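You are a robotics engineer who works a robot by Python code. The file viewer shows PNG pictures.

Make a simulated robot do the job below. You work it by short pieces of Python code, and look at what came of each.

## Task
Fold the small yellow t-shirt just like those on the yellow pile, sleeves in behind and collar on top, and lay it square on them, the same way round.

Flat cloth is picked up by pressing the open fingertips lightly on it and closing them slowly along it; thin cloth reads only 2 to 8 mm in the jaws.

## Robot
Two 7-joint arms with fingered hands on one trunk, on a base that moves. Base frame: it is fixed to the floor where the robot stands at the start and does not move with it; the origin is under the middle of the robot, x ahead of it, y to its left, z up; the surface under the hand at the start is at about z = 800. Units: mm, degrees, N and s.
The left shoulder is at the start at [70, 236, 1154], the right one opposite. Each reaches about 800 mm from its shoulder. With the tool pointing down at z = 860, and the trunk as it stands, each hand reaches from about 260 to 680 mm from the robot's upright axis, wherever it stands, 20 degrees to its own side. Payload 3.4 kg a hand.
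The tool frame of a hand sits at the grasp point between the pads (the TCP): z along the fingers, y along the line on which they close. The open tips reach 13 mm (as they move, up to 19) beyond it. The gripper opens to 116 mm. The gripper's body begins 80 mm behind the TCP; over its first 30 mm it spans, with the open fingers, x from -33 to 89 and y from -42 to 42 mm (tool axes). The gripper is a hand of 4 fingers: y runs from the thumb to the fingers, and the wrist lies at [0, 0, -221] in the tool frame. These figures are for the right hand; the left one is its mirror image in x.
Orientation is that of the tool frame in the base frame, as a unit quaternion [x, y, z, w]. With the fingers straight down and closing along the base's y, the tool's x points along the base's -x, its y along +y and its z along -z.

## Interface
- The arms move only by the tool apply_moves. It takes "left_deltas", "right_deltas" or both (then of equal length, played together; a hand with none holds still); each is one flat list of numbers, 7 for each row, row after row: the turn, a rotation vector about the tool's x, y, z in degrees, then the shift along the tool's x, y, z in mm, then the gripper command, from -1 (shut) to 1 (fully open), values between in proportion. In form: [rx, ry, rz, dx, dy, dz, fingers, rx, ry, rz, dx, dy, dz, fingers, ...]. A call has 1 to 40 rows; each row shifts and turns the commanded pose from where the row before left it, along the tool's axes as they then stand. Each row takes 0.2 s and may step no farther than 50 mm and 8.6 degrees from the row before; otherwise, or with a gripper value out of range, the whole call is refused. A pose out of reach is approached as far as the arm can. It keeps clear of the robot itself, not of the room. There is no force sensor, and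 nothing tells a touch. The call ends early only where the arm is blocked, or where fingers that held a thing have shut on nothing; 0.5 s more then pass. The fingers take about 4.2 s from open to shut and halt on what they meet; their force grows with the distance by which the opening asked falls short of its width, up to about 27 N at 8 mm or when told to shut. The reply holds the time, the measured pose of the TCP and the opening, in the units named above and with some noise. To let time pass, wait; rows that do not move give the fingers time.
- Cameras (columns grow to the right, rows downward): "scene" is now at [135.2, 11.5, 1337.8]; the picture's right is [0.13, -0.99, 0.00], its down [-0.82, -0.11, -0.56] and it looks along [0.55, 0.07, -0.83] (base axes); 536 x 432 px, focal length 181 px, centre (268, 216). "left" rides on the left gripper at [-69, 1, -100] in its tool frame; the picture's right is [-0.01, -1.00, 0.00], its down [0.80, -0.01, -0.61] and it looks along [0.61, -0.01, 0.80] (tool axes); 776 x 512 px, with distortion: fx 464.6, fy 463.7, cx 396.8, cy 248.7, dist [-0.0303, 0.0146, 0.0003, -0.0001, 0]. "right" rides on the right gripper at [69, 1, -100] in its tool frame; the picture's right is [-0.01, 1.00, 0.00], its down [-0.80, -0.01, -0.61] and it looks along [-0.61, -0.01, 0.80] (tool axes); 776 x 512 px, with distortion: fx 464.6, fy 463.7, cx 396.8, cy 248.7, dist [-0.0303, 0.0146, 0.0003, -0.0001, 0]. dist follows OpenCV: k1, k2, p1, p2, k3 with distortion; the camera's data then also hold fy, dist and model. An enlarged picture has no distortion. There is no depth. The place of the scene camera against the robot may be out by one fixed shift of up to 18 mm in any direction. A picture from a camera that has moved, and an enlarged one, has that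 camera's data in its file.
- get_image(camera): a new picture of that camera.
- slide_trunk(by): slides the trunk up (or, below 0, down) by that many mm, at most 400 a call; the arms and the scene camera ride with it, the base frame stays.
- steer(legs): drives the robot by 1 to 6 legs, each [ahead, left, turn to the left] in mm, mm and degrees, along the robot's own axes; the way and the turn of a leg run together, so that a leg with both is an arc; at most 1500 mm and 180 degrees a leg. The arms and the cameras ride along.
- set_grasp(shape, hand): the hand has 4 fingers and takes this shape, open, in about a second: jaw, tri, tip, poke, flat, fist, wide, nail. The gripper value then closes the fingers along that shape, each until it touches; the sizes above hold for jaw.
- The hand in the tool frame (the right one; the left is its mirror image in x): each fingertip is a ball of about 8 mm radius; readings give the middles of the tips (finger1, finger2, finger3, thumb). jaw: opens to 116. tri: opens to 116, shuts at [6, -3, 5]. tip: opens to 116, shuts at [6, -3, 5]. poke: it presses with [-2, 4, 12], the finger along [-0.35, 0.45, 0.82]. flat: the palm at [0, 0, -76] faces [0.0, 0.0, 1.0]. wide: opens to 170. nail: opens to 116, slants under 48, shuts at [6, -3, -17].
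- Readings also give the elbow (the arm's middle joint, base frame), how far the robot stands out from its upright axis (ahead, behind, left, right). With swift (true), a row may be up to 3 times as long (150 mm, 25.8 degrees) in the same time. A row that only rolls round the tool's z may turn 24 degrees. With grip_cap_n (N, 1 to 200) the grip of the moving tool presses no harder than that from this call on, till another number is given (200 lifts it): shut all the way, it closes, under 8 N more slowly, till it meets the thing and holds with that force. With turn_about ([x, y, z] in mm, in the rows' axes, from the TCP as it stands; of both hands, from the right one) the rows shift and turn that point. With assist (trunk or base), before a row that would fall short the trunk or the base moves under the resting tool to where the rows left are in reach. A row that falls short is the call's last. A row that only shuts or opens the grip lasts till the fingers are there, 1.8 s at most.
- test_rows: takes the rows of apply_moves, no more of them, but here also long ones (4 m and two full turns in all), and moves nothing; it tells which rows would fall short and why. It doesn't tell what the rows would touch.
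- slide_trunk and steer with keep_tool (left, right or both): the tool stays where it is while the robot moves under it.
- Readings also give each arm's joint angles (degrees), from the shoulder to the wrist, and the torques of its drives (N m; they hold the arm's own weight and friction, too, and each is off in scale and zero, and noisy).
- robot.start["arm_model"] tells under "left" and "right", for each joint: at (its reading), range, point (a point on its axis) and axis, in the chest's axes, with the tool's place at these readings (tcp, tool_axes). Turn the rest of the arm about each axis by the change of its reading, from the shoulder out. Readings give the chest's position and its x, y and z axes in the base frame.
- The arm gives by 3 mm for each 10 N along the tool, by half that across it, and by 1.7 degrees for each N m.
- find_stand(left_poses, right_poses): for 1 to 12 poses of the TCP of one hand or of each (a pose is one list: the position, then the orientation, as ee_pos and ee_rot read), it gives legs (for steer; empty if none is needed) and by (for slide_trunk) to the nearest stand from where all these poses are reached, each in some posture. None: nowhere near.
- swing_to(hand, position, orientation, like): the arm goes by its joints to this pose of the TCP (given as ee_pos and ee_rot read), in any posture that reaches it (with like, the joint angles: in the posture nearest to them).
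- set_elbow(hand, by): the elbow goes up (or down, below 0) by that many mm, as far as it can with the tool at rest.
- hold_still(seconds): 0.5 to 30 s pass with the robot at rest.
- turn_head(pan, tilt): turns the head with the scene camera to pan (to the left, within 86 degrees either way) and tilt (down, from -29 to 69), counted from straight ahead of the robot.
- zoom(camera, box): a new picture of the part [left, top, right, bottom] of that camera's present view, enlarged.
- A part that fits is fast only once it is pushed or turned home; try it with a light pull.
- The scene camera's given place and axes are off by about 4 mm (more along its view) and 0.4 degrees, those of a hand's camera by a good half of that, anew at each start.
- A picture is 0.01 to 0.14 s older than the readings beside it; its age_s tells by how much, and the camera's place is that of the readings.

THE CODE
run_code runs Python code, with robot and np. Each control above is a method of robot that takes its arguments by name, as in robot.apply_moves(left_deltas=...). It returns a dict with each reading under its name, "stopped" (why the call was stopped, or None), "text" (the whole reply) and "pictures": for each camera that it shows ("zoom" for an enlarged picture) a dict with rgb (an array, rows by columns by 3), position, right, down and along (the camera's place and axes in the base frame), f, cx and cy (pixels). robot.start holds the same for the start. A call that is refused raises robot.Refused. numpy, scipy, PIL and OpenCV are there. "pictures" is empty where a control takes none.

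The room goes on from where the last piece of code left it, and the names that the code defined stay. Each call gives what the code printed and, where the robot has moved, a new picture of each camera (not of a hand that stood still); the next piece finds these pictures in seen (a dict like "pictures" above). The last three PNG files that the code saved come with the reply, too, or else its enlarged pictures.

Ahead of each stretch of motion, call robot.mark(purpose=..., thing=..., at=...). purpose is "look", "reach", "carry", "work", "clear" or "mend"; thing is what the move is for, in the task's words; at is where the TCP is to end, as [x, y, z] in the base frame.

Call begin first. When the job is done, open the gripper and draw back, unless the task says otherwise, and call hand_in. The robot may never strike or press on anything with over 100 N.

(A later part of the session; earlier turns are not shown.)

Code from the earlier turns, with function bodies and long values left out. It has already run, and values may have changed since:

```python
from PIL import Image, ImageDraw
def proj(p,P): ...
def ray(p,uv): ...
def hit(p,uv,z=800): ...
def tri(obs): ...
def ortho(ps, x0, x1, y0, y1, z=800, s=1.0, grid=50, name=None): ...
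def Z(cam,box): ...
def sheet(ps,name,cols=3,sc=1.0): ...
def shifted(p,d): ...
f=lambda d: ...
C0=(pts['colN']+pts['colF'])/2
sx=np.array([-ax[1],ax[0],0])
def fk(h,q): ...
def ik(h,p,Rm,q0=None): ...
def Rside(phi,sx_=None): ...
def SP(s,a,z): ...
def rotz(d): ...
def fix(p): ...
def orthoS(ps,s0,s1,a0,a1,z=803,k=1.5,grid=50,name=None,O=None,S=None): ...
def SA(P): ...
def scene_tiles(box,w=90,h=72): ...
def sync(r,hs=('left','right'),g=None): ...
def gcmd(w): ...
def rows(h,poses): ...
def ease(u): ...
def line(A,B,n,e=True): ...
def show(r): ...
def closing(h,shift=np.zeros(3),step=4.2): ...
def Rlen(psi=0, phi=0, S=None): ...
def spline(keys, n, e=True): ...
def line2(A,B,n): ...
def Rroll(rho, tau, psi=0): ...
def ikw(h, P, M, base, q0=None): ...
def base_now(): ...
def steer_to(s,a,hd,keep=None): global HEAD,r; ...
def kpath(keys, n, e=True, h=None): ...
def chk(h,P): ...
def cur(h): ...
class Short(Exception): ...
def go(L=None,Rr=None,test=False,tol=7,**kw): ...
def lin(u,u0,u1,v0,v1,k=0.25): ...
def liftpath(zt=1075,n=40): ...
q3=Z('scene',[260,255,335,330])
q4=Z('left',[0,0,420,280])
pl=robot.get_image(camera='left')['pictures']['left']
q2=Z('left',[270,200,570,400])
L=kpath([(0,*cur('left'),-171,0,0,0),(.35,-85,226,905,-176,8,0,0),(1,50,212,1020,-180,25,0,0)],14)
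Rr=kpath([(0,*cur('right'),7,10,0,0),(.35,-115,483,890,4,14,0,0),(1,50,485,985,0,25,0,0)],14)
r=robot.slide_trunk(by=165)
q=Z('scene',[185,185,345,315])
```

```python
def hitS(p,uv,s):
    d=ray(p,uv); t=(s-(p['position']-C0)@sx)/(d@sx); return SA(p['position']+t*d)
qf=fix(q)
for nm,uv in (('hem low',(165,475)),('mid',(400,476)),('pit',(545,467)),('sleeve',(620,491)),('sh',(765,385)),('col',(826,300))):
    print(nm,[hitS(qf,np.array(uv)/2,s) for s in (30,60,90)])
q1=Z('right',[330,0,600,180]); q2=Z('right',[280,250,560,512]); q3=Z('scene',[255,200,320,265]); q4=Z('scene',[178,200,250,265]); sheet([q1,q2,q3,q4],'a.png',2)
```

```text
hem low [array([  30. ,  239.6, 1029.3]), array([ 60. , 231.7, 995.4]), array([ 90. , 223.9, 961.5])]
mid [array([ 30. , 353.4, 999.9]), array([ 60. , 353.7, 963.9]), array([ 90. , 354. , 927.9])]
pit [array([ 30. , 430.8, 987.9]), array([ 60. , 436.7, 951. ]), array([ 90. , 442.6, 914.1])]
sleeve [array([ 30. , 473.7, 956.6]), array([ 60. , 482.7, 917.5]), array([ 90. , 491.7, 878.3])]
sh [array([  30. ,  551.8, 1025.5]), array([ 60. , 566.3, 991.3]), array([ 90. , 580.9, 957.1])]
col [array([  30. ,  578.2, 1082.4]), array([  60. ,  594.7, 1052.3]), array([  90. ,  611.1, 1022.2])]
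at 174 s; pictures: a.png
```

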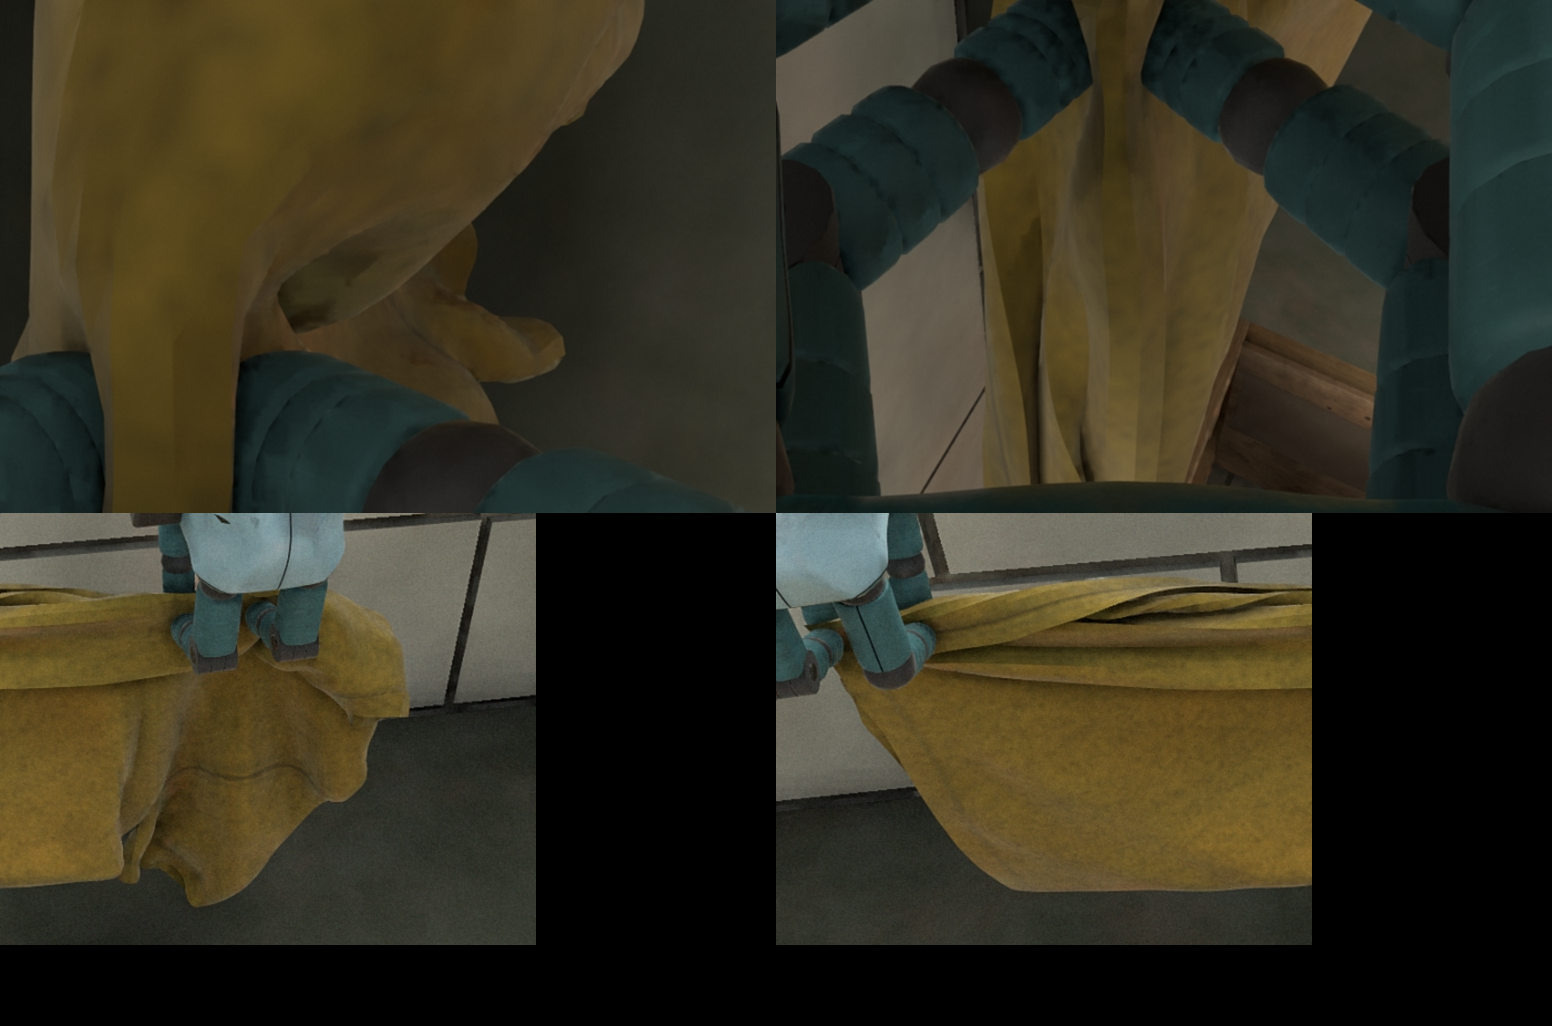

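```python
robot.mark(purpose='mend',thing='small yellow t-shirt, lay it down with the far side spread',at=list(SP(-210,485,828)))
L=kpath([(0,*cur('left'),-180,25,0,0),(.3,42,210,1050,-180,25,0,0),(.8,-150,210,868,-180,20,0,0),(1,-208,210,830,-180,15,0,0)],22)
Rr=kpath([(0,*cur('right'),0,25,0,0),(.3,42,485,1040,0,25,0,0),(.8,-150,485,866,0,20,0,0),(1,-210,485,830,0,15,0,0)],22)
go(L,Rr)
robot.mark(purpose='reach',thing='small yellow t-shirt, far sleeve and far hem corner',at=list(SP(-10,490,890)))
def nofine(P): return [(p_,M_,(0 if w_<2 else max(w_,4.5))) for p_,M_,w_ in P]
L=nofine(kpath([(0,-208,210,830,-180,15,0,0),(.38,-208,210,832,-180,14,0,36),(.62,-200,208,895,-180,8,0,38),(1,-60,215,915,-180,0,0,36)],19,e=False))
Rr=nofine(kpath([(0,-210,485,830,0,15,0,0),(.38,-210,485,832,0,14,0,36),(.62,-200,488,895,0,8,0,40),(1,-30,505,915,0,0,0,42)],19,e=False))
go(L,Rr)
T=scene_tiles([170,255,345,380]); orthoS(T,-280,140,100,650,z=806,k=1.8,name='b.png')
```

```text
stopped None t 178.6
left SA [-208.7  210.8  829.4] err [-0.7  0.8 -0.6] rot [-0.2  0.  -0. ] w 14.4
   tips [[-19.1, 6.0, 0.9], [19.2, 6.7, 1.4], [19.1, -8.4, 2.7], [-19.0, -11.0, 1.8]] tipz [822.1 821.8 816.6 816.8]
   q [68.9, 38.7, -119.7, 120.2, -145.9, 67.5, -76.2] tau [6.38, 0.39, 2.89, 1.94, 0.14, 0.27, 0.0]
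right SA [-209.8  484.9  829.7] err [ 0.2 -0.1 -0.3] rot [ 0.5 -0.1  0.1] w 14.7
   tips [[18.7, 8.7, 1.4], [-19.0, 7.9, 2.0], [-19.0, -8.3, 1.8], [18.3, -9.9, 3.3]] tipz [818.  817.7 822.2 821.1]
   q [58.1, 49.5, -107.9, 121.7, 30.5, -67.1, -91.1] tau [7.26, 2.47, 3.63, 2.06, -0.04, -0.55, -0.02]
stopped None t 183.3
left SA [-61.2 215.7 915. ] err [-1.2  0.7  0. ] rot [-0.1  0.1  0.1] w 34.7
   tips [[-18.2, 26.1, 5.0], [19.3, 26.2, 4.6], [18.3, -26.1, 5.1], [-16.9, -26.6, 5.6]] tipz [902.  902.5 901.9 901.3]
   q [81.6, 31.5, -105.0, 89.7, -97.8, 70.6, -117.7] tau [11.19, 0.08, 4.71, 0.79, 0.06, -0.27, 0.08]
right SA [-31.1 505.3 915.8] err [-1.1  0.3  0.8] rot [ 0.1 -0.3 -0. ] w 40.2
   tips [[19.0, 28.6, 4.6], [-19.3, 29.2, 4.6], [-18.8, -28.7, 4.8], [19.7, -28.6, 4.8]] tipz [903.1 903.3 903.1 902.9]
   q [73.8, 34.5, -92.7, 80.7, 78.5, -75.9, -133.9] tau [12.59, 0.53, 5.6, 1.06, -0.04, -0.07, 0.01]
at 183 s; pictures: scene, right, left, b.png
```

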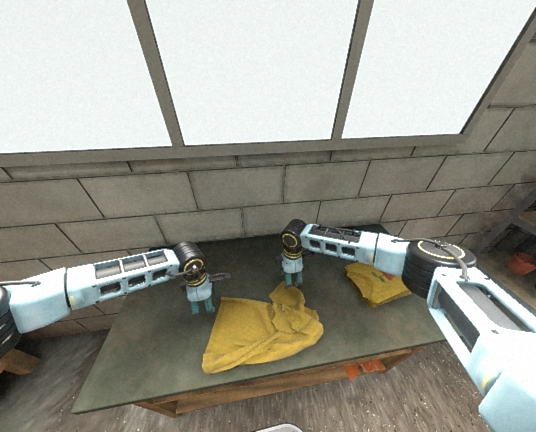

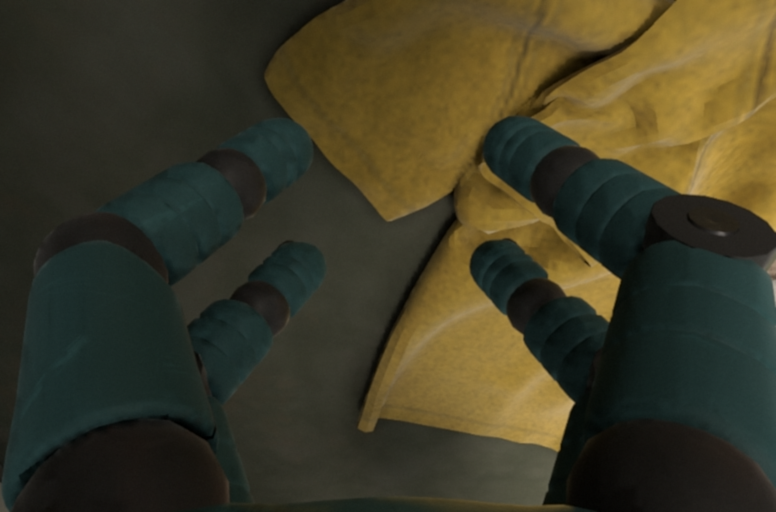

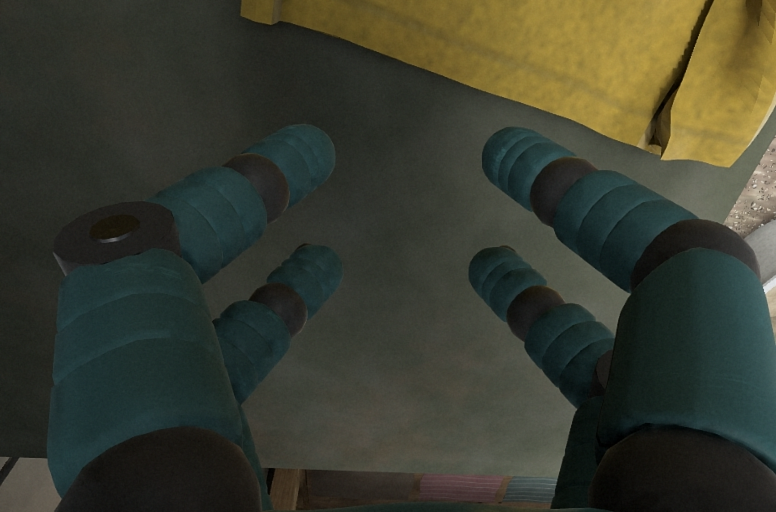

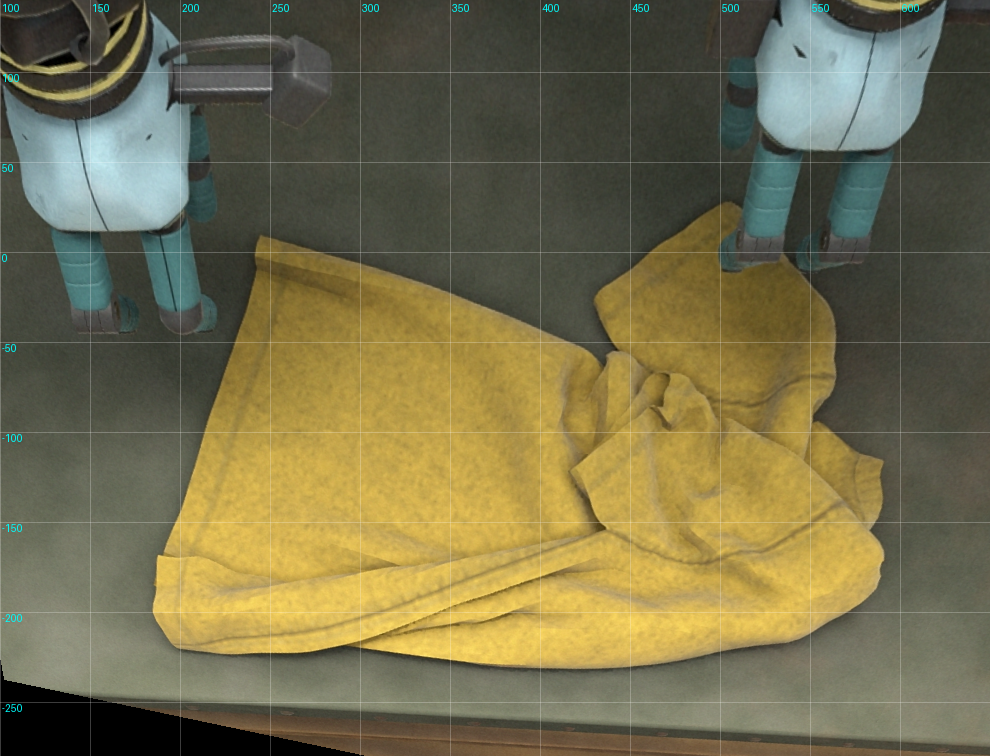

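```python
pl=seen['left']; pr=seen['right']
print([SA(hit(pl,uv,805)) for uv in ((241,16),(278,22),(650,150))],[SA(hit(pr,uv,804)) for uv in ((265,76),(388,220),(343,2),(540,20),(360,430))])
robot.mark(purpose='reach',thing='small yellow t-shirt, far sleeve and far hem corner',at=list(SP(-33,516,812)))
L=kpath([(0,*cur('left'),-180,0,0,36),(.65,-32,264,845,-198,0,0,36),(1,-32,264,812.3,-198,0,0,36)],9)
Rr=kpath([(0,*cur('right'),0,0,0,42),(.65,-33,515,845,20,0,0,39),(1,-33,515,812.3,20,0,0,39)],9)
go(L,Rr)
robot.mark(purpose='work',thing='small yellow t-shirt, pinch the far sleeve and hem corner',at=list(SP(-33,516,812)))
cl,cr=closing('left'),closing('right')
n=max(len(cl),len(cr)); cl+= [cl[-1]]*(n-len(cl)); cr+=[cr[-1]]*(n-len(cr))
go(cl,cr)
sheet([Z('left',[270,60,570,380]),Z('right',[270,60,570,380])],'a.png',2)
```

```text
[array([  5. , 245.6, 805. ]), array([-10.1, 243.3, 805. ]), array([-185.4,  187.2,  805. ])] [array([ 28.6, 508.9, 804. ]), array([-25. , 430.4, 804. ]), array([ -8.7, 538.5, 804. ]), array([-90.6, 531.2, 804. ]), array([  2.4, 220.7, 804. ])]
stopped None t 185.7
left SA [-33.  264.9 815.5] err [-1.   0.9  3.2] rot [-0.1  0.2  0.2] w 35.2
   tips [[-18.2, 26.1, 5.0], [19.3, 26.2, 4.6], [18.3, -26.1, 5.1], [-16.9, -26.6, 5.6]] tipz [802.5 803.  802.4 801.8]
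   q [69.5, 11.7, -106.5, 58.5, -98.0, 62.3, -144.6] tau [7.8, -2.07, 2.29, 0.34, 0.31, -0.38, 0.02]
right SA [-32.6 515.5 815.1] err [0.4 0.5 2.8] rot [ 0.2 -0.2  0.2] w 38.7
   tips [[18.9, 27.9, 5.7], [-18.8, 27.7, 5.5], [-19.0, -28.0, 5.4], [19.7, -28.6, 4.8]] tipz [801.3 801.6 801.8 802.3]
   q [65.0, 27.9, -96.9, 65.4, 76.4, -64.1, -159.7] tau [9.84, -0.57, 3.45, 0.86, 0.14, 0.04, 0.02]
stopped None t 189.5
left SA [-33.  265.  813.9] err [-1.   1.   1.6] rot [-0.2  0.2  0.1] w 10.7
   tips [[-19.1, 6.6, 1.5], [19.7, 8.4, 1.6], [19.5, -8.4, 1.7], [-17.9, -9.8, 3.0]] tipz [804.4 804.4 804.2 802.8]
   q [69.5, 11.8, -106.7, 58.9, -98.2, 62.0, -144.2] tau [10.27, -1.03, 3.04, 0.23, 0.04, -0.35, 0.05]
right SA [-32.9 515.5 813.1] err [0.1 0.5 0.8] rot [ 0.3 -0.1  0.2] w 12.2
   tips [[18.8, 6.4, 2.4], [-18.6, 7.7, 1.9], [-19.2, -8.3, 2.0], [19.0, -10.3, 1.6]] tipz [802.6 803.2 803.2 803.5]
   q [64.9, 28.0, -97.0, 65.7, 76.3, -63.8, -159.5] tau [11.2, 0.38, 4.18, 0.62, 0.01, -0.18, -0.03]
at 190 s; pictures: scene, right, left, a.png
```

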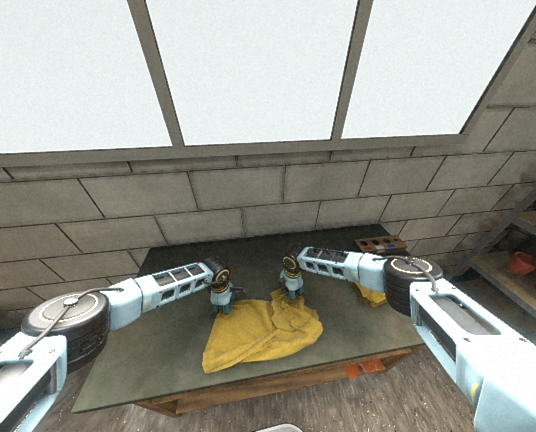

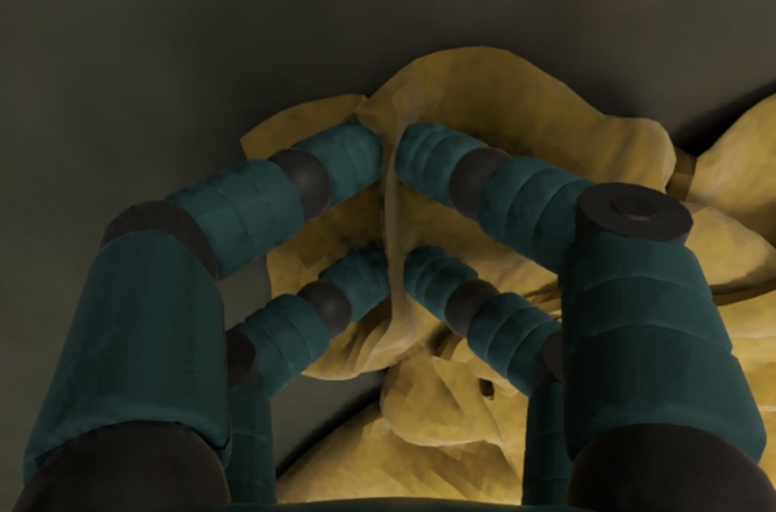

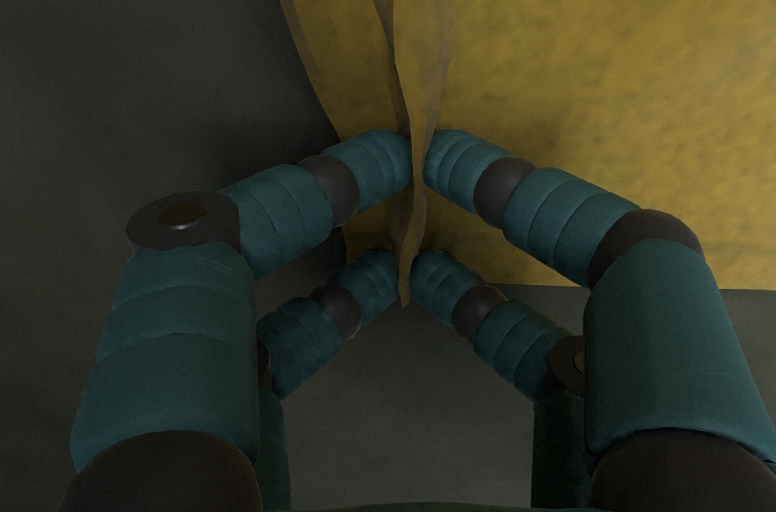

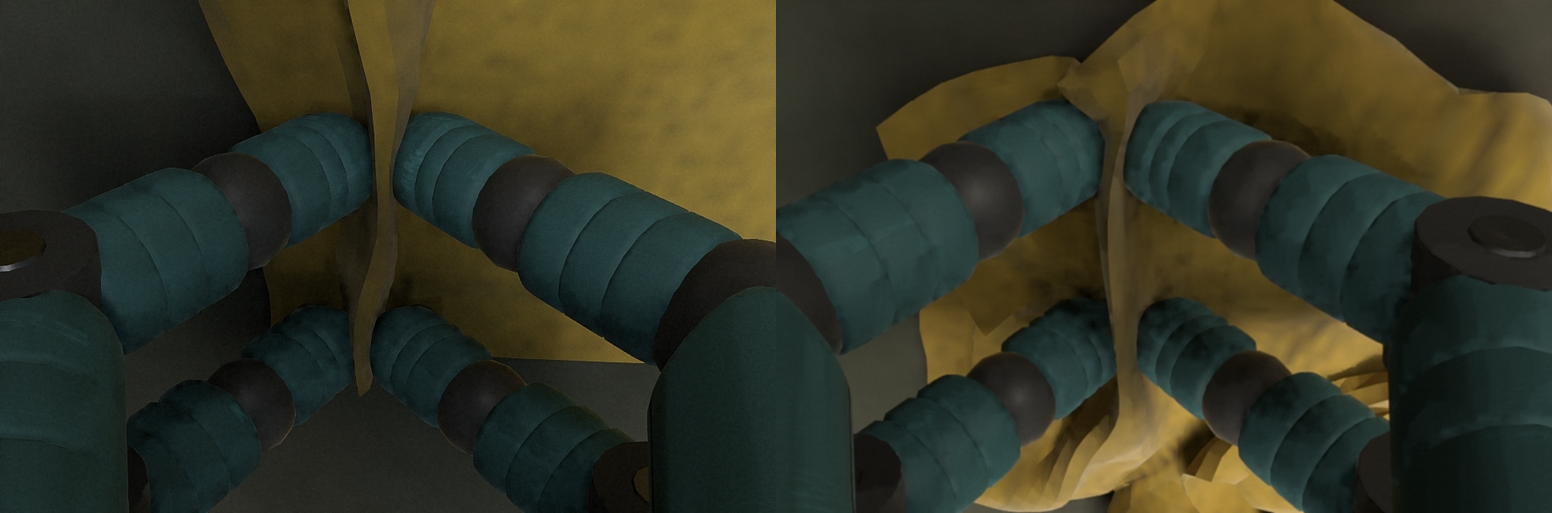

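```python
robot.mark(purpose='work',thing='small yellow t-shirt, hang it by the far side',at=list(SP(-130,512,1260)))
L=kpath([(0,*cur('left'),-198,0,0,0),(.3,-65,245,900,-190,3,0,0),(1,-130,215,1115,-180,8,0,0)],17)
Rr=kpath([(0,*cur('right'),20,0,0,0),(.3,-65,515,905,12,3,0,0),(1,-130,512,1145,0,8,0,0)],17)
go(L,Rr)
r=robot.slide_trunk(by=120); sync(r); show(r)
q=Z('scene',[160,220,370,390]); Image.fromarray(q['rgb']).resize((1072,864),Image.LANCZOS).save('b.png')
```

```text
stopped None t 193.5
left SA [-131.2  214.9 1114.6] err [-1.2 -0.1 -0.4] rot [ 0.3 -0.2  0.2] w 10.7
   tips [[-19.1, 6.6, 1.5], [19.7, 8.4, 1.6], [19.2, -6.8, 2.4], [-17.5, -8.1, 2.9]] tipz [1106.  1106.1 1103.3 1102.7]
   q [103.3, 44.6, -94.4, 120.9, -86.9, 87.6, -102.2] tau [8.63, -1.45, 4.91, -1.11, 0.05, -0.17, 0.05]
right SA [-131.2  513.  1144.3] err [-1.2  1.  -0.7] rot [-0.   0.1 -0.1] w 12.0
   tips [[18.8, 6.4, 2.4], [-18.6, 7.7, 1.9], [-19.2, -8.3, 2.0], [17.9, -9.6, 1.6]] tipz [1133.1 1133.3 1135.4 1136.1]
   q [94.9, 54.8, -80.1, 121.3, 92.2, -97.0, -115.3] tau [9.42, -0.75, 5.75, -1.01, -0.05, -0.15, -0.01]
stopped None t 195.7
left SA [-131.8  215.  1234.2] err [0. 0. 0.] rot [0. 0. 0.] w 10.7
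   tips [[-19.1, 6.6, 1.5], [19.7, 8.4, 1.6], [19.2, -6.8, 2.4], [-17.5, -8.1, 2.9]] tipz [1225.7 1225.8 1222.8 1222.2]
   q [103.5, 44.6, -94.8, 121.4, -87.3, 87.2, -101.9] tau [8.09, -0.59, 4.89, -0.65, -0.05, -0.22, 0.1]
right SA [-131.7  513.4 1264. ] err [0. 0. 0.] rot [0. 0. 0.] w 12.2
   tips [[18.8, 6.4, 2.4], [-18.6, 7.7, 1.9], [-19.2, -8.3, 2.0], [17.9, -9.6, 1.6]] tipz [1252.8 1253.  1255.1 1255.8]
   q [95.9, 55.0, -81.4, 121.5, 92.6, -96.3, -115.3] tau [8.68, -0.22, 5.99, -0.48, -0.2, -0.1, -0.02]
at 196 s; pictures: scene, right, left, b.png
```

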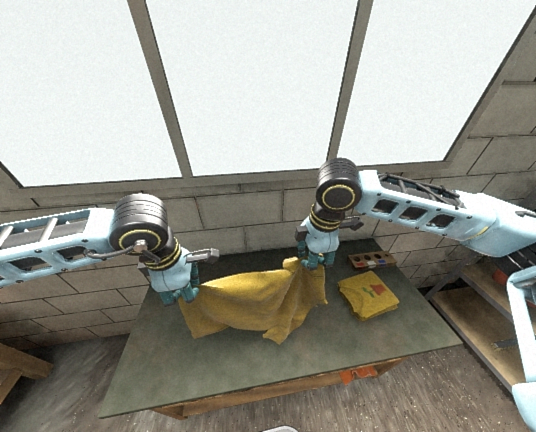

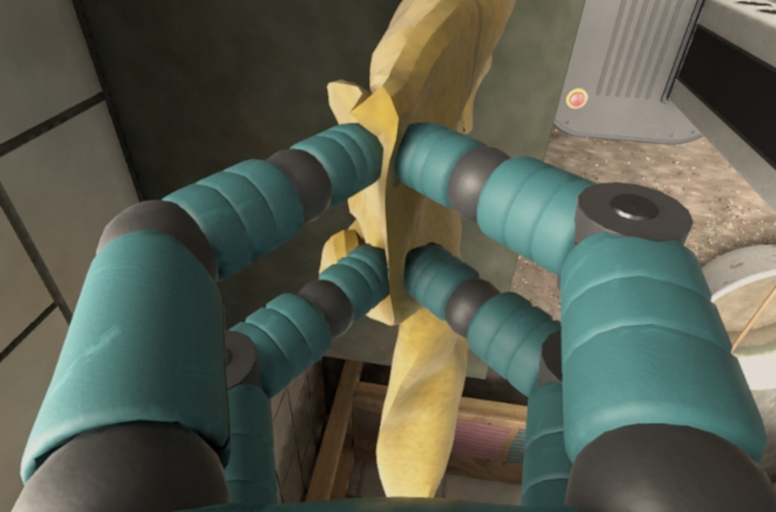

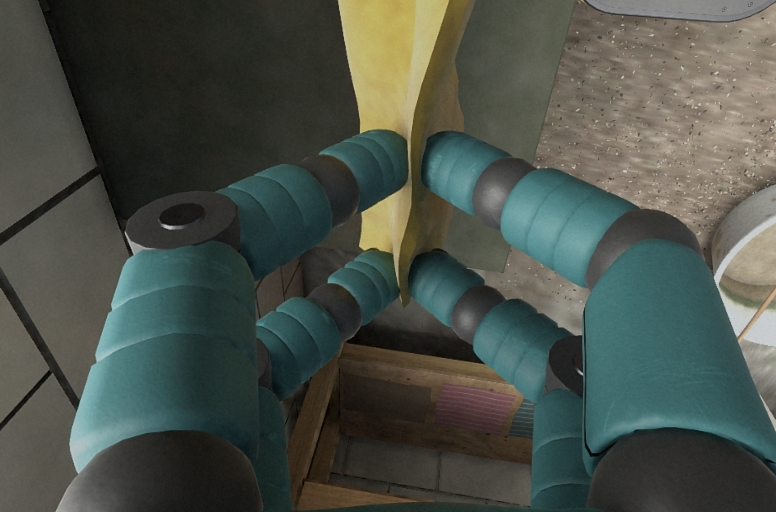

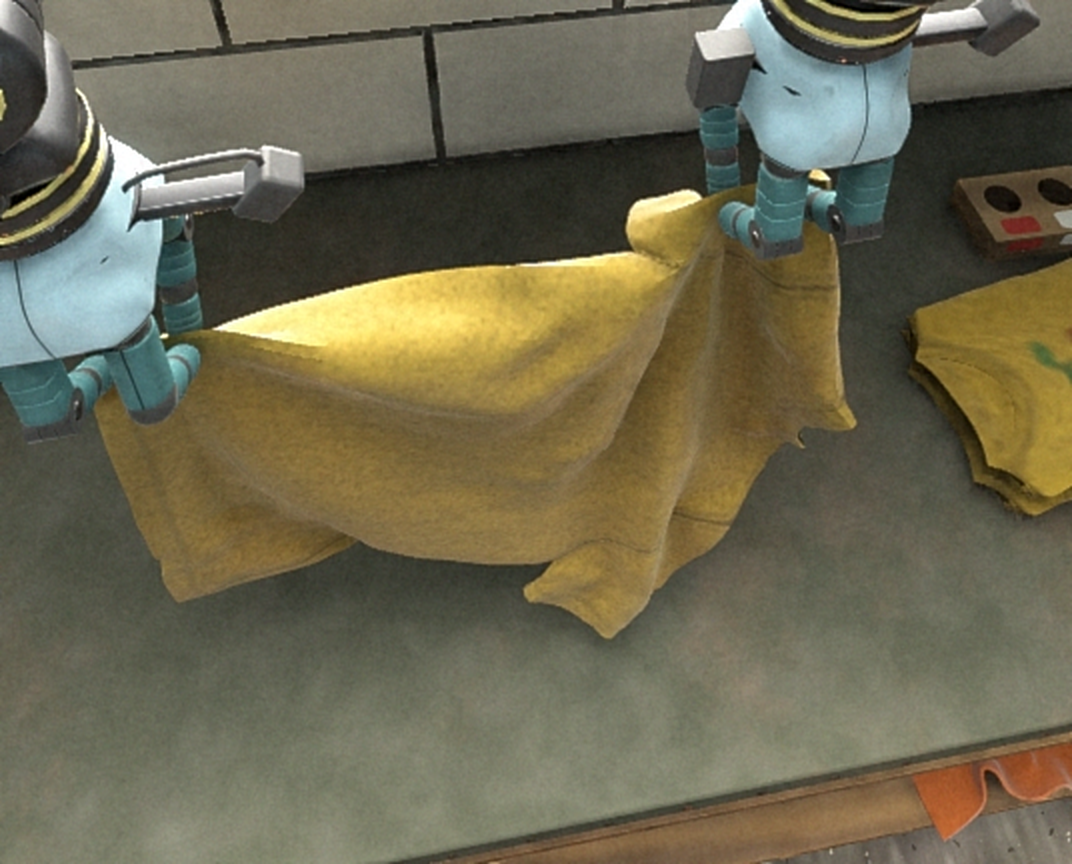

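```python
qf=fix(q)
for nm,uv in (('hem corner',(180,601)),('edge mid',(450,563)),('pit',(552,562)),('low',(525,597)),('tip',(610,638)),('shoulder',(730,525)),('colN',(800,447)),('colF',(856,425))):
    print(nm,[hitS(qf,np.array(uv)/2,s) for s in (-160,-130,-100)])
pr=seen['right']; pl=seen['left']
print(tri([(qf,np.array((180,601))/2),(pl,(466,137))]))
X,e=tri([(qf,np.array((610,638))/2),(pr,(470,130))]); print(SA(X),e)
```

```text
hem corner [array([-160. ,  186.4, 1034.9]), array([-130. ,  165. ,  957.7]), array([-100. ,  143.6,  880.4])]
edge mid [array([-160. ,  334.8, 1002.3]), array([-130. ,  332.9,  920.7]), array([-100. ,  331. ,  839.2])]
pit [array([-160. ,  397.8,  967.4]), array([-130. ,  404.2,  881.3]), array([-100. ,  410.6,  795.1])]
low [array([-160. ,  379.4,  919.2]), array([-130. ,  383.4,  826.7]), array([-100. ,  387.4,  734.3])]
tip [array([-160. ,  443. ,  795.5]), array([-130. ,  455.4,  686.8]), array([-100. ,  467.7,  578. ])]
shoulder [array([-160. ,  518.7,  959.5]), array([-130. ,  541. ,  872.3]), array([-100. ,  563.3,  785.1])]
colN [array([-160. ,  551.5, 1054.4]), array([-130. ,  578.2,  979.7]), array([-100. ,  604.8,  905. ])]
colF [array([-160. ,  585.4, 1067.5]), array([-130. ,  616.5,  994.5]), array([-100. ,  647.5,  921.5])]
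(array([ 439. ,   64.5, 1038.9]), [array([-13.2,  -4.1]), array([  9.9, -22.2])])
[-176.   415.7  935.3] [array([-12.9, -17.8]), array([ 24. , -12.8])]
at 196 s; pictures: none, as the robot has not moved
```

```python
robot.mark(purpose='work',thing='small yellow t-shirt, lay it flat, face down',at=list(SP(64,515,897)))
Rr=kpath([(0,*cur('right'),0,8,0,0),(.3,-245,517,1240,0,0,0,0),(.45,-258,517,1190,0,0,0,0),(.7,-195,517,1132,0,3,0,0),(1,-110,517,1060,0,6,0,0)],20)
L=kpath([(0,*cur('left'),-180,8,0,0),(.3,-245,201,1219,-180,0,0,0),(.45,-258,201,1169,-180,0,0,0),(.7,-195,201,1111,-180,3,0,0),(1,-110,201,1039,-180,6,0,0)],20)
go(L,Rr)
r=robot.slide_trunk(by=-240,keep_tool='both'); show(r); sync(r)
q=Z('scene',[160,220,370,390]); Image.fromarray(q['rgb']).resize((1072,864),Image.LANCZOS).save('b.png')
```

```text
right hand would fall short: row 9 (row 9: joint 4 at its end (1 is at the shoulder); short by 11.0 mm and 0.0 degrees; another posture of the arm reaches the last pose; with assist the robot looks for a place from which the rows are in reach)
left fingertips at the last pose, as now bent (base frame): [[503.0, 38.0, 1038.0], [491.0, 74.0, 1038.0], [477.0, 69.0, 1037.0], [488.0, 33.0, 1036.0]]
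right fingertips at the last pose, as now bent (base frame): [[596.0, -263.0, 1057.0], [582.0, -228.0, 1057.0], [597.0, -223.0, 1059.0], [611.0, -257.0, 1059.0]]
Traceback (most recent call last):
  File "code61", line 5, in <module>
    go(L,Rr)
    ~~^^^^^^
  File "code35", line 14, in go
    raise Short('not moved')
Short: not moved
at 196 s; pictures: scene
```

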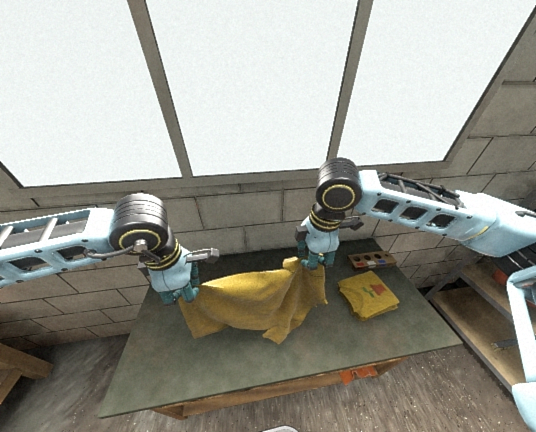

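```python
Rr=kpath([(0,*cur('right'),0,8,0,0),(.3,-240,517,1240,0,-7,0,0),(.45,-252,517,1190,0,-8,0,0),(.7,-192,517,1130,0,0,0,0),(1,-110,517,1060,0,6,0,0)],20)
L=kpath([(0,*cur('left'),-180,8,0,0),(.3,-240,201,1219,-180,-5,0,0),(.45,-252,201,1169,-180,-6,0,0),(.7,-192,201,1109,-180,0,0,0),(1,-110,201,1039,-180,6,0,0)],20)
go(L,Rr)
r=robot.slide_trunk(by=-240,keep_tool='both'); show(r); sync(r)
q=Z('scene',[160,220,370,390]); Image.fromarray(q['rgb']).resize((1072,864),Image.LANCZOS).save('b.png')
```

```text
stopped None t 201.3
left SA [-110.   201.1 1039.6] err [-0.   0.1  0.6] rot [0.2 0.  0.1] w 10.6
   tips [[-19.1, 6.6, 1.5], [19.7, 8.4, 1.6], [19.2, -6.8, 2.4], [-17.5, -8.1, 2.9]] tipz [1030.8 1030.9 1028.5 1027.9]
   q [84.3, 40.5, -109.6, 109.3, -108.6, 68.1, -104.3] tau [9.65, 0.19, 4.57, 1.03, 0.01, -0.22, 0.09]
right SA [-109.1  515.4 1059.9] err [ 0.9 -1.6 -0.1] rot [ 0.1 -0.3 -0.1] w 12.0
   tips [[18.8, 6.4, 2.4], [-18.5, 7.1, 3.6], [-18.9, -6.1, 0.9], [17.9, -9.6, 1.6]] tipz [1048.7 1047.6 1051.7 1051.3]
   q [75.9, 51.0, -96.2, 111.4, 69.7, -74.2, -118.0] tau [9.53, 0.63, 5.91, 1.3, -0.17, -0.14, -0.01]
stopped None t 205.5
left SA [-109.6  200.8 1040.6] err [ 0.4 -0.2  1.6] rot [-0.   0.   0.1] w 10.6
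   tips [[-19.1, 6.6, 1.5], [19.7, 8.4, 1.6], [19.2, -6.8, 2.4], [-17.5, -8.1, 2.9]] tipz [1031.8 1031.9 1029.5 1028.9]
   q [107.1, 44.3, -91.6, 113.3, -80.5, 92.6, -109.2] tau [8.57, -1.59, 5.19, -1.44, -0.07, -0.08, 0.08]
right SA [-109.1  515.6 1061.1] err [ 0.9 -1.4  1.1] rot [ 0.2 -0.4 -0.1] w 11.8
   tips [[18.8, 6.4, 2.4], [-19.4, 9.1, 2.6], [-18.9, -6.1, 0.9], [17.9, -9.6, 1.6]] tipz [1049.9 1049.7 1053.  1052.4]
   q [98.7, 51.0, -79.0, 112.2, 96.5, -100.7, -119.9] tau [9.49, -1.19, 5.97, -0.98, -0.19, -0.21, 0.0]
at 206 s; pictures: scene, right, left, b.png
```

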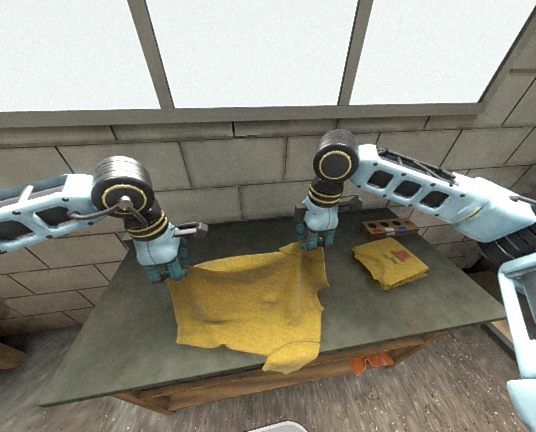

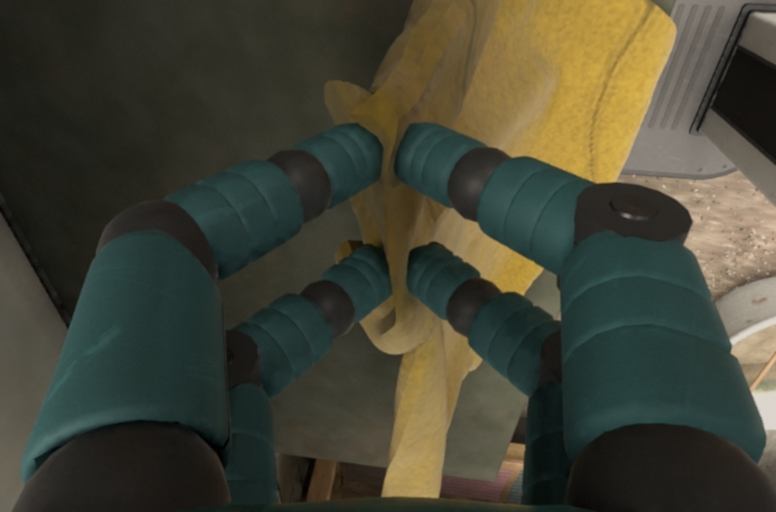

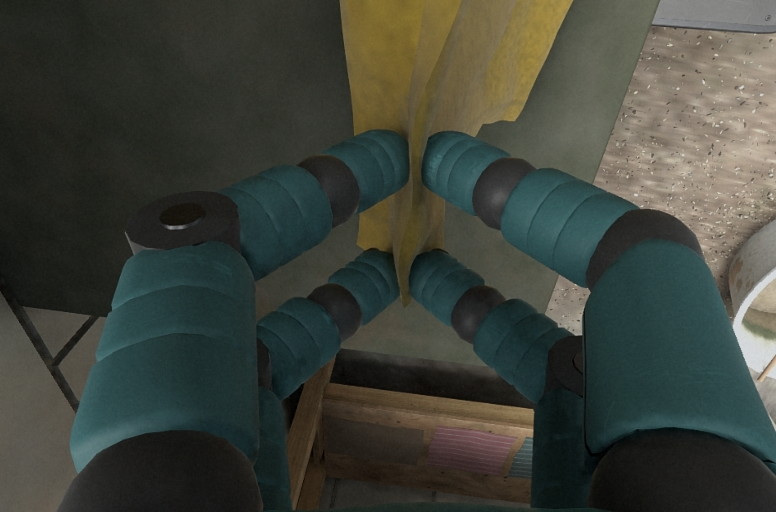

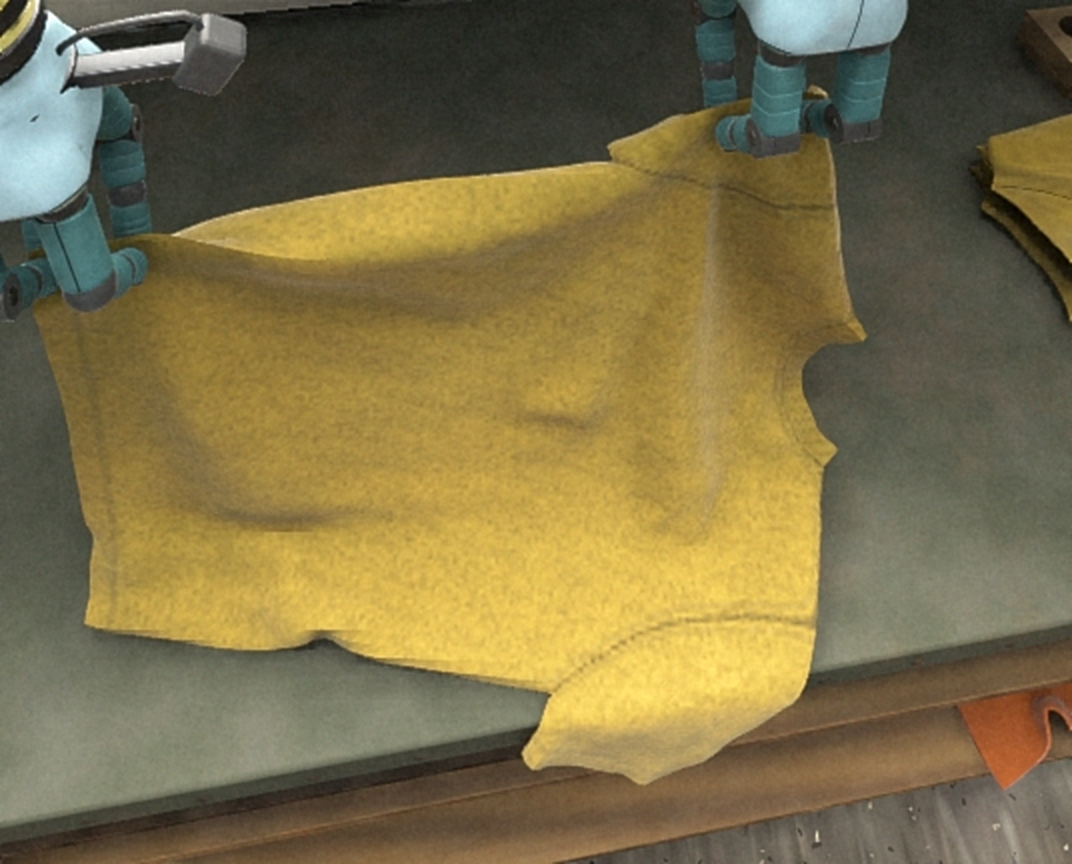

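```python
qf=fix(q)
for nm,uv in (('hem corner',(85,625)),('edge',(250,650)),('edge2',(400,667)),('pit',(552,692)),('shoulder',(814,627)),('armhole',(700,620)),('colN',(838,452))):
    print(nm,SA(hit(qf,np.array(uv)/2,804)))
print(SA(hit(seen['left'],(517,121),804)))
```

```text
hem corner [-164.6  139.4  804. ]
edge [-194.6  227.   804. ]
edge2 [-218.4  304.1  804. ]
pit [-245.2  379.7  804. ]
shoulder [-246.3  523.6  804. ]
armhole [-230.6  464.6  804. ]
colN [-163.3  577.4  804. ]
[-173.5  138.6  804. ]
at 206 s; pictures: none, as the robot has not moved
```

```python
Rr=kpath([(0,*cur('right'),0,6,0,0),(.55,0,517,960,-3,15,0,0),(1,85,517,880,-6,22,0,0)],12)
L=kpath([(0,*cur('left'),-180,6,0,0),(.55,3,202,948,-184,15,0,0),(1,98,203,880,-188,24,0,0)],12)
go(L,Rr)
T=scene_tiles([160,225,350,370]); orthoS(T,-300,160,100,650,z=804,k=1.8,name='b.png')
```

```text
stopped None t 208.7
left SA [ 98.2 202.5 878.8] err [ 0.2 -0.5 -1.2] rot [ 0.3 -0.1 -0. ] w 10.2
   tips [[-19.1, 6.6, 1.5], [19.7, 8.4, 1.6], [19.2, -6.8, 2.4], [-17.5, -8.1, 2.9]] tipz [871.  873.8 867.  864. ]
   q [89.2, 26.5, -103.7, 73.8, -107.0, 61.5, -131.9] tau [12.3, -0.31, 4.73, -0.47, -0.25, -0.42, 0.08]
right SA [ 85.5 518.2 879.3] err [ 0.5  1.2 -0.7] rot [ 0.   0.1 -0.1] w 11.8
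   tips [[18.8, 6.4, 2.4], [-19.4, 9.1, 2.6], [-18.9, -6.1, 0.9], [17.9, -9.6, 1.6]] tipz [866.  866.2 873.4 872.7]
   q [81.5, 33.0, -90.9, 75.3, 68.7, -66.5, -129.1] tau [13.09, 0.16, 5.99, 0.58, -0.32, 0.17, 0.0]
at 211 s; pictures: scene, right, left, b.png
```

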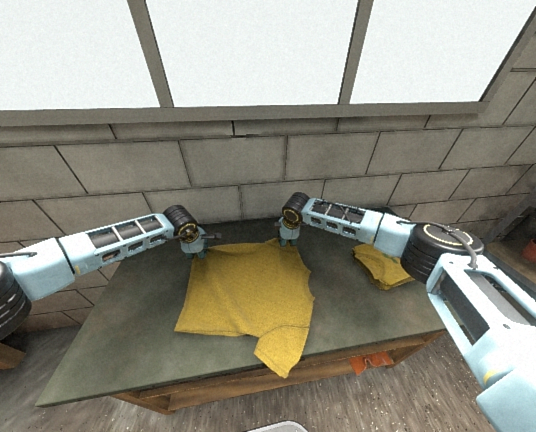

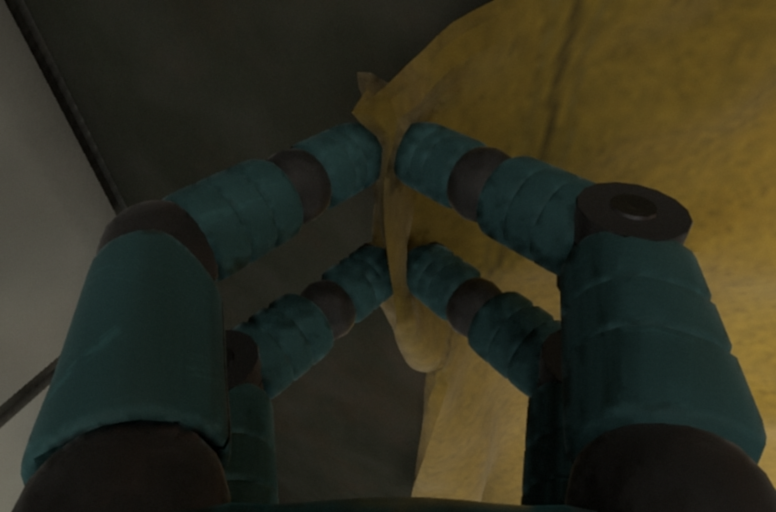

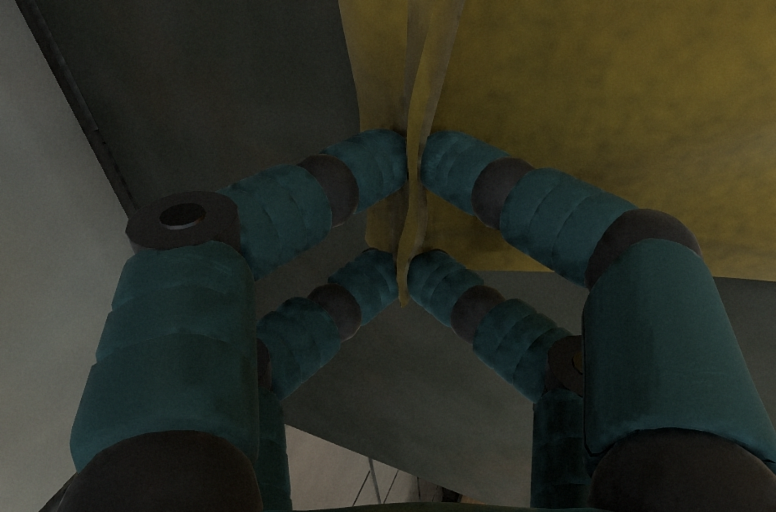

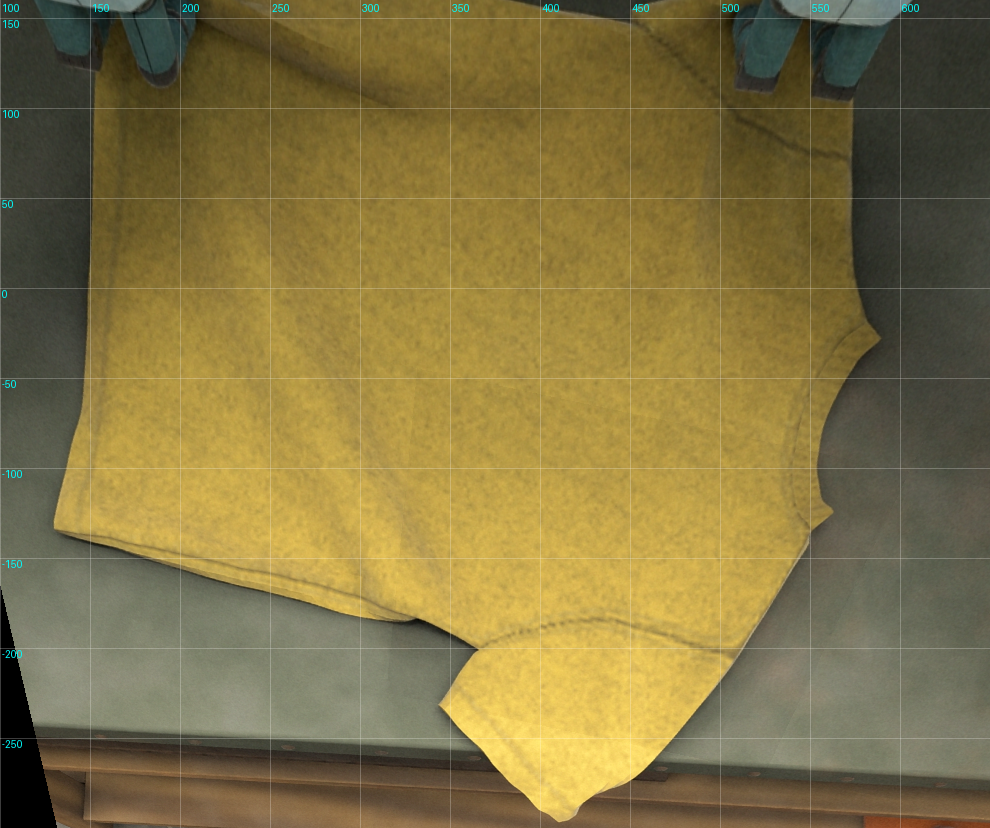

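```python
def VU(v,u,C=(-71,572),ang=-11):
    t=np.radians(ang); return (C[0]+v*np.cos(t)+u*np.sin(t), C[1]-v*np.sin(t)+u*np.cos(t))
print(VU(14,-84),VU(30,-395))
robot.mark(purpose='work',thing='small yellow t-shirt, fold the far side in',at=list(SP(*VU(14,-84),827)))
Rr=kpath([(0,*cur('right'),-6,22,0,0),(.3,*VU(100,-84),886,-8,20,0,0),(.58,*VU(62,-84),870,-9,18,0,0),(.8,*VU(34,-84),847,-10,16,0,0),(1,*VU(14,-84),828,-11,15,0,0)],13)
L=kpath([(0,*cur('left'),-188,24,0,0),(.3,*VU(86,-395),882,-189,22,0,0),(.58,*VU(63,-395),869,-190,19,0,0),(.8,*VU(43,-395),847,-191,17,0,0),(1,*VU(30,-395),828,-191,15,0,0)],13)
go(L,Rr)
T=scene_tiles([160,225,350,370]); orthoS(T,-300,160,100,650,z=806,k=1.8,name='b.png')
pl=robot.get_image(camera='left')['pictures']['left']; pr=robot.get_image(camera='right')['pictures']['right']
orthoS([pr,pl],-100,160,100,560,z=808,k=2.2,grid=20,name='a.png')
```

```text
(np.float64(-41.22926382010294), np.float64(492.21464252566784)) (np.float64(33.81836867716512), np.float64(189.98153239946902))
stopped None t 214.4
left SA [ 33.3 189.5 827.1] err [-0.5 -0.5 -0.9] rot [ 0.1 -0.1 -0.2] w 10.2
   tips [[-19.1, 6.6, 1.5], [19.7, 8.4, 1.6], [19.2, -6.8, 2.4], [-17.5, -8.1, 2.9]] tipz [818.4 820.6 816.  813.4]
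   q [85.7, 31.8, -105.7, 82.6, -104.9, 63.2, -132.3] tau [11.09, -1.0, 4.83, -0.14, -0.04, -0.35, 0.0]
right SA [-41.  493.2 827.4] err [ 0.2  1.  -0.6] rot [0.2 0.1 0.2] w 11.8
   tips [[18.8, 6.4, 2.4], [-19.4, 9.1, 2.6], [-18.9, -6.1, 0.9], [17.9, -9.6, 1.6]] tipz [814.5 815.5 821.  819.4]
   q [76.4, 42.9, -95.0, 102.0, 63.1, -70.9, -106.0] tau [10.64, -0.26, 6.05, 0.97, -0.12, -0.09, -0.06]
at 214 s; pictures: scene, right, left, b.png, a.png
```

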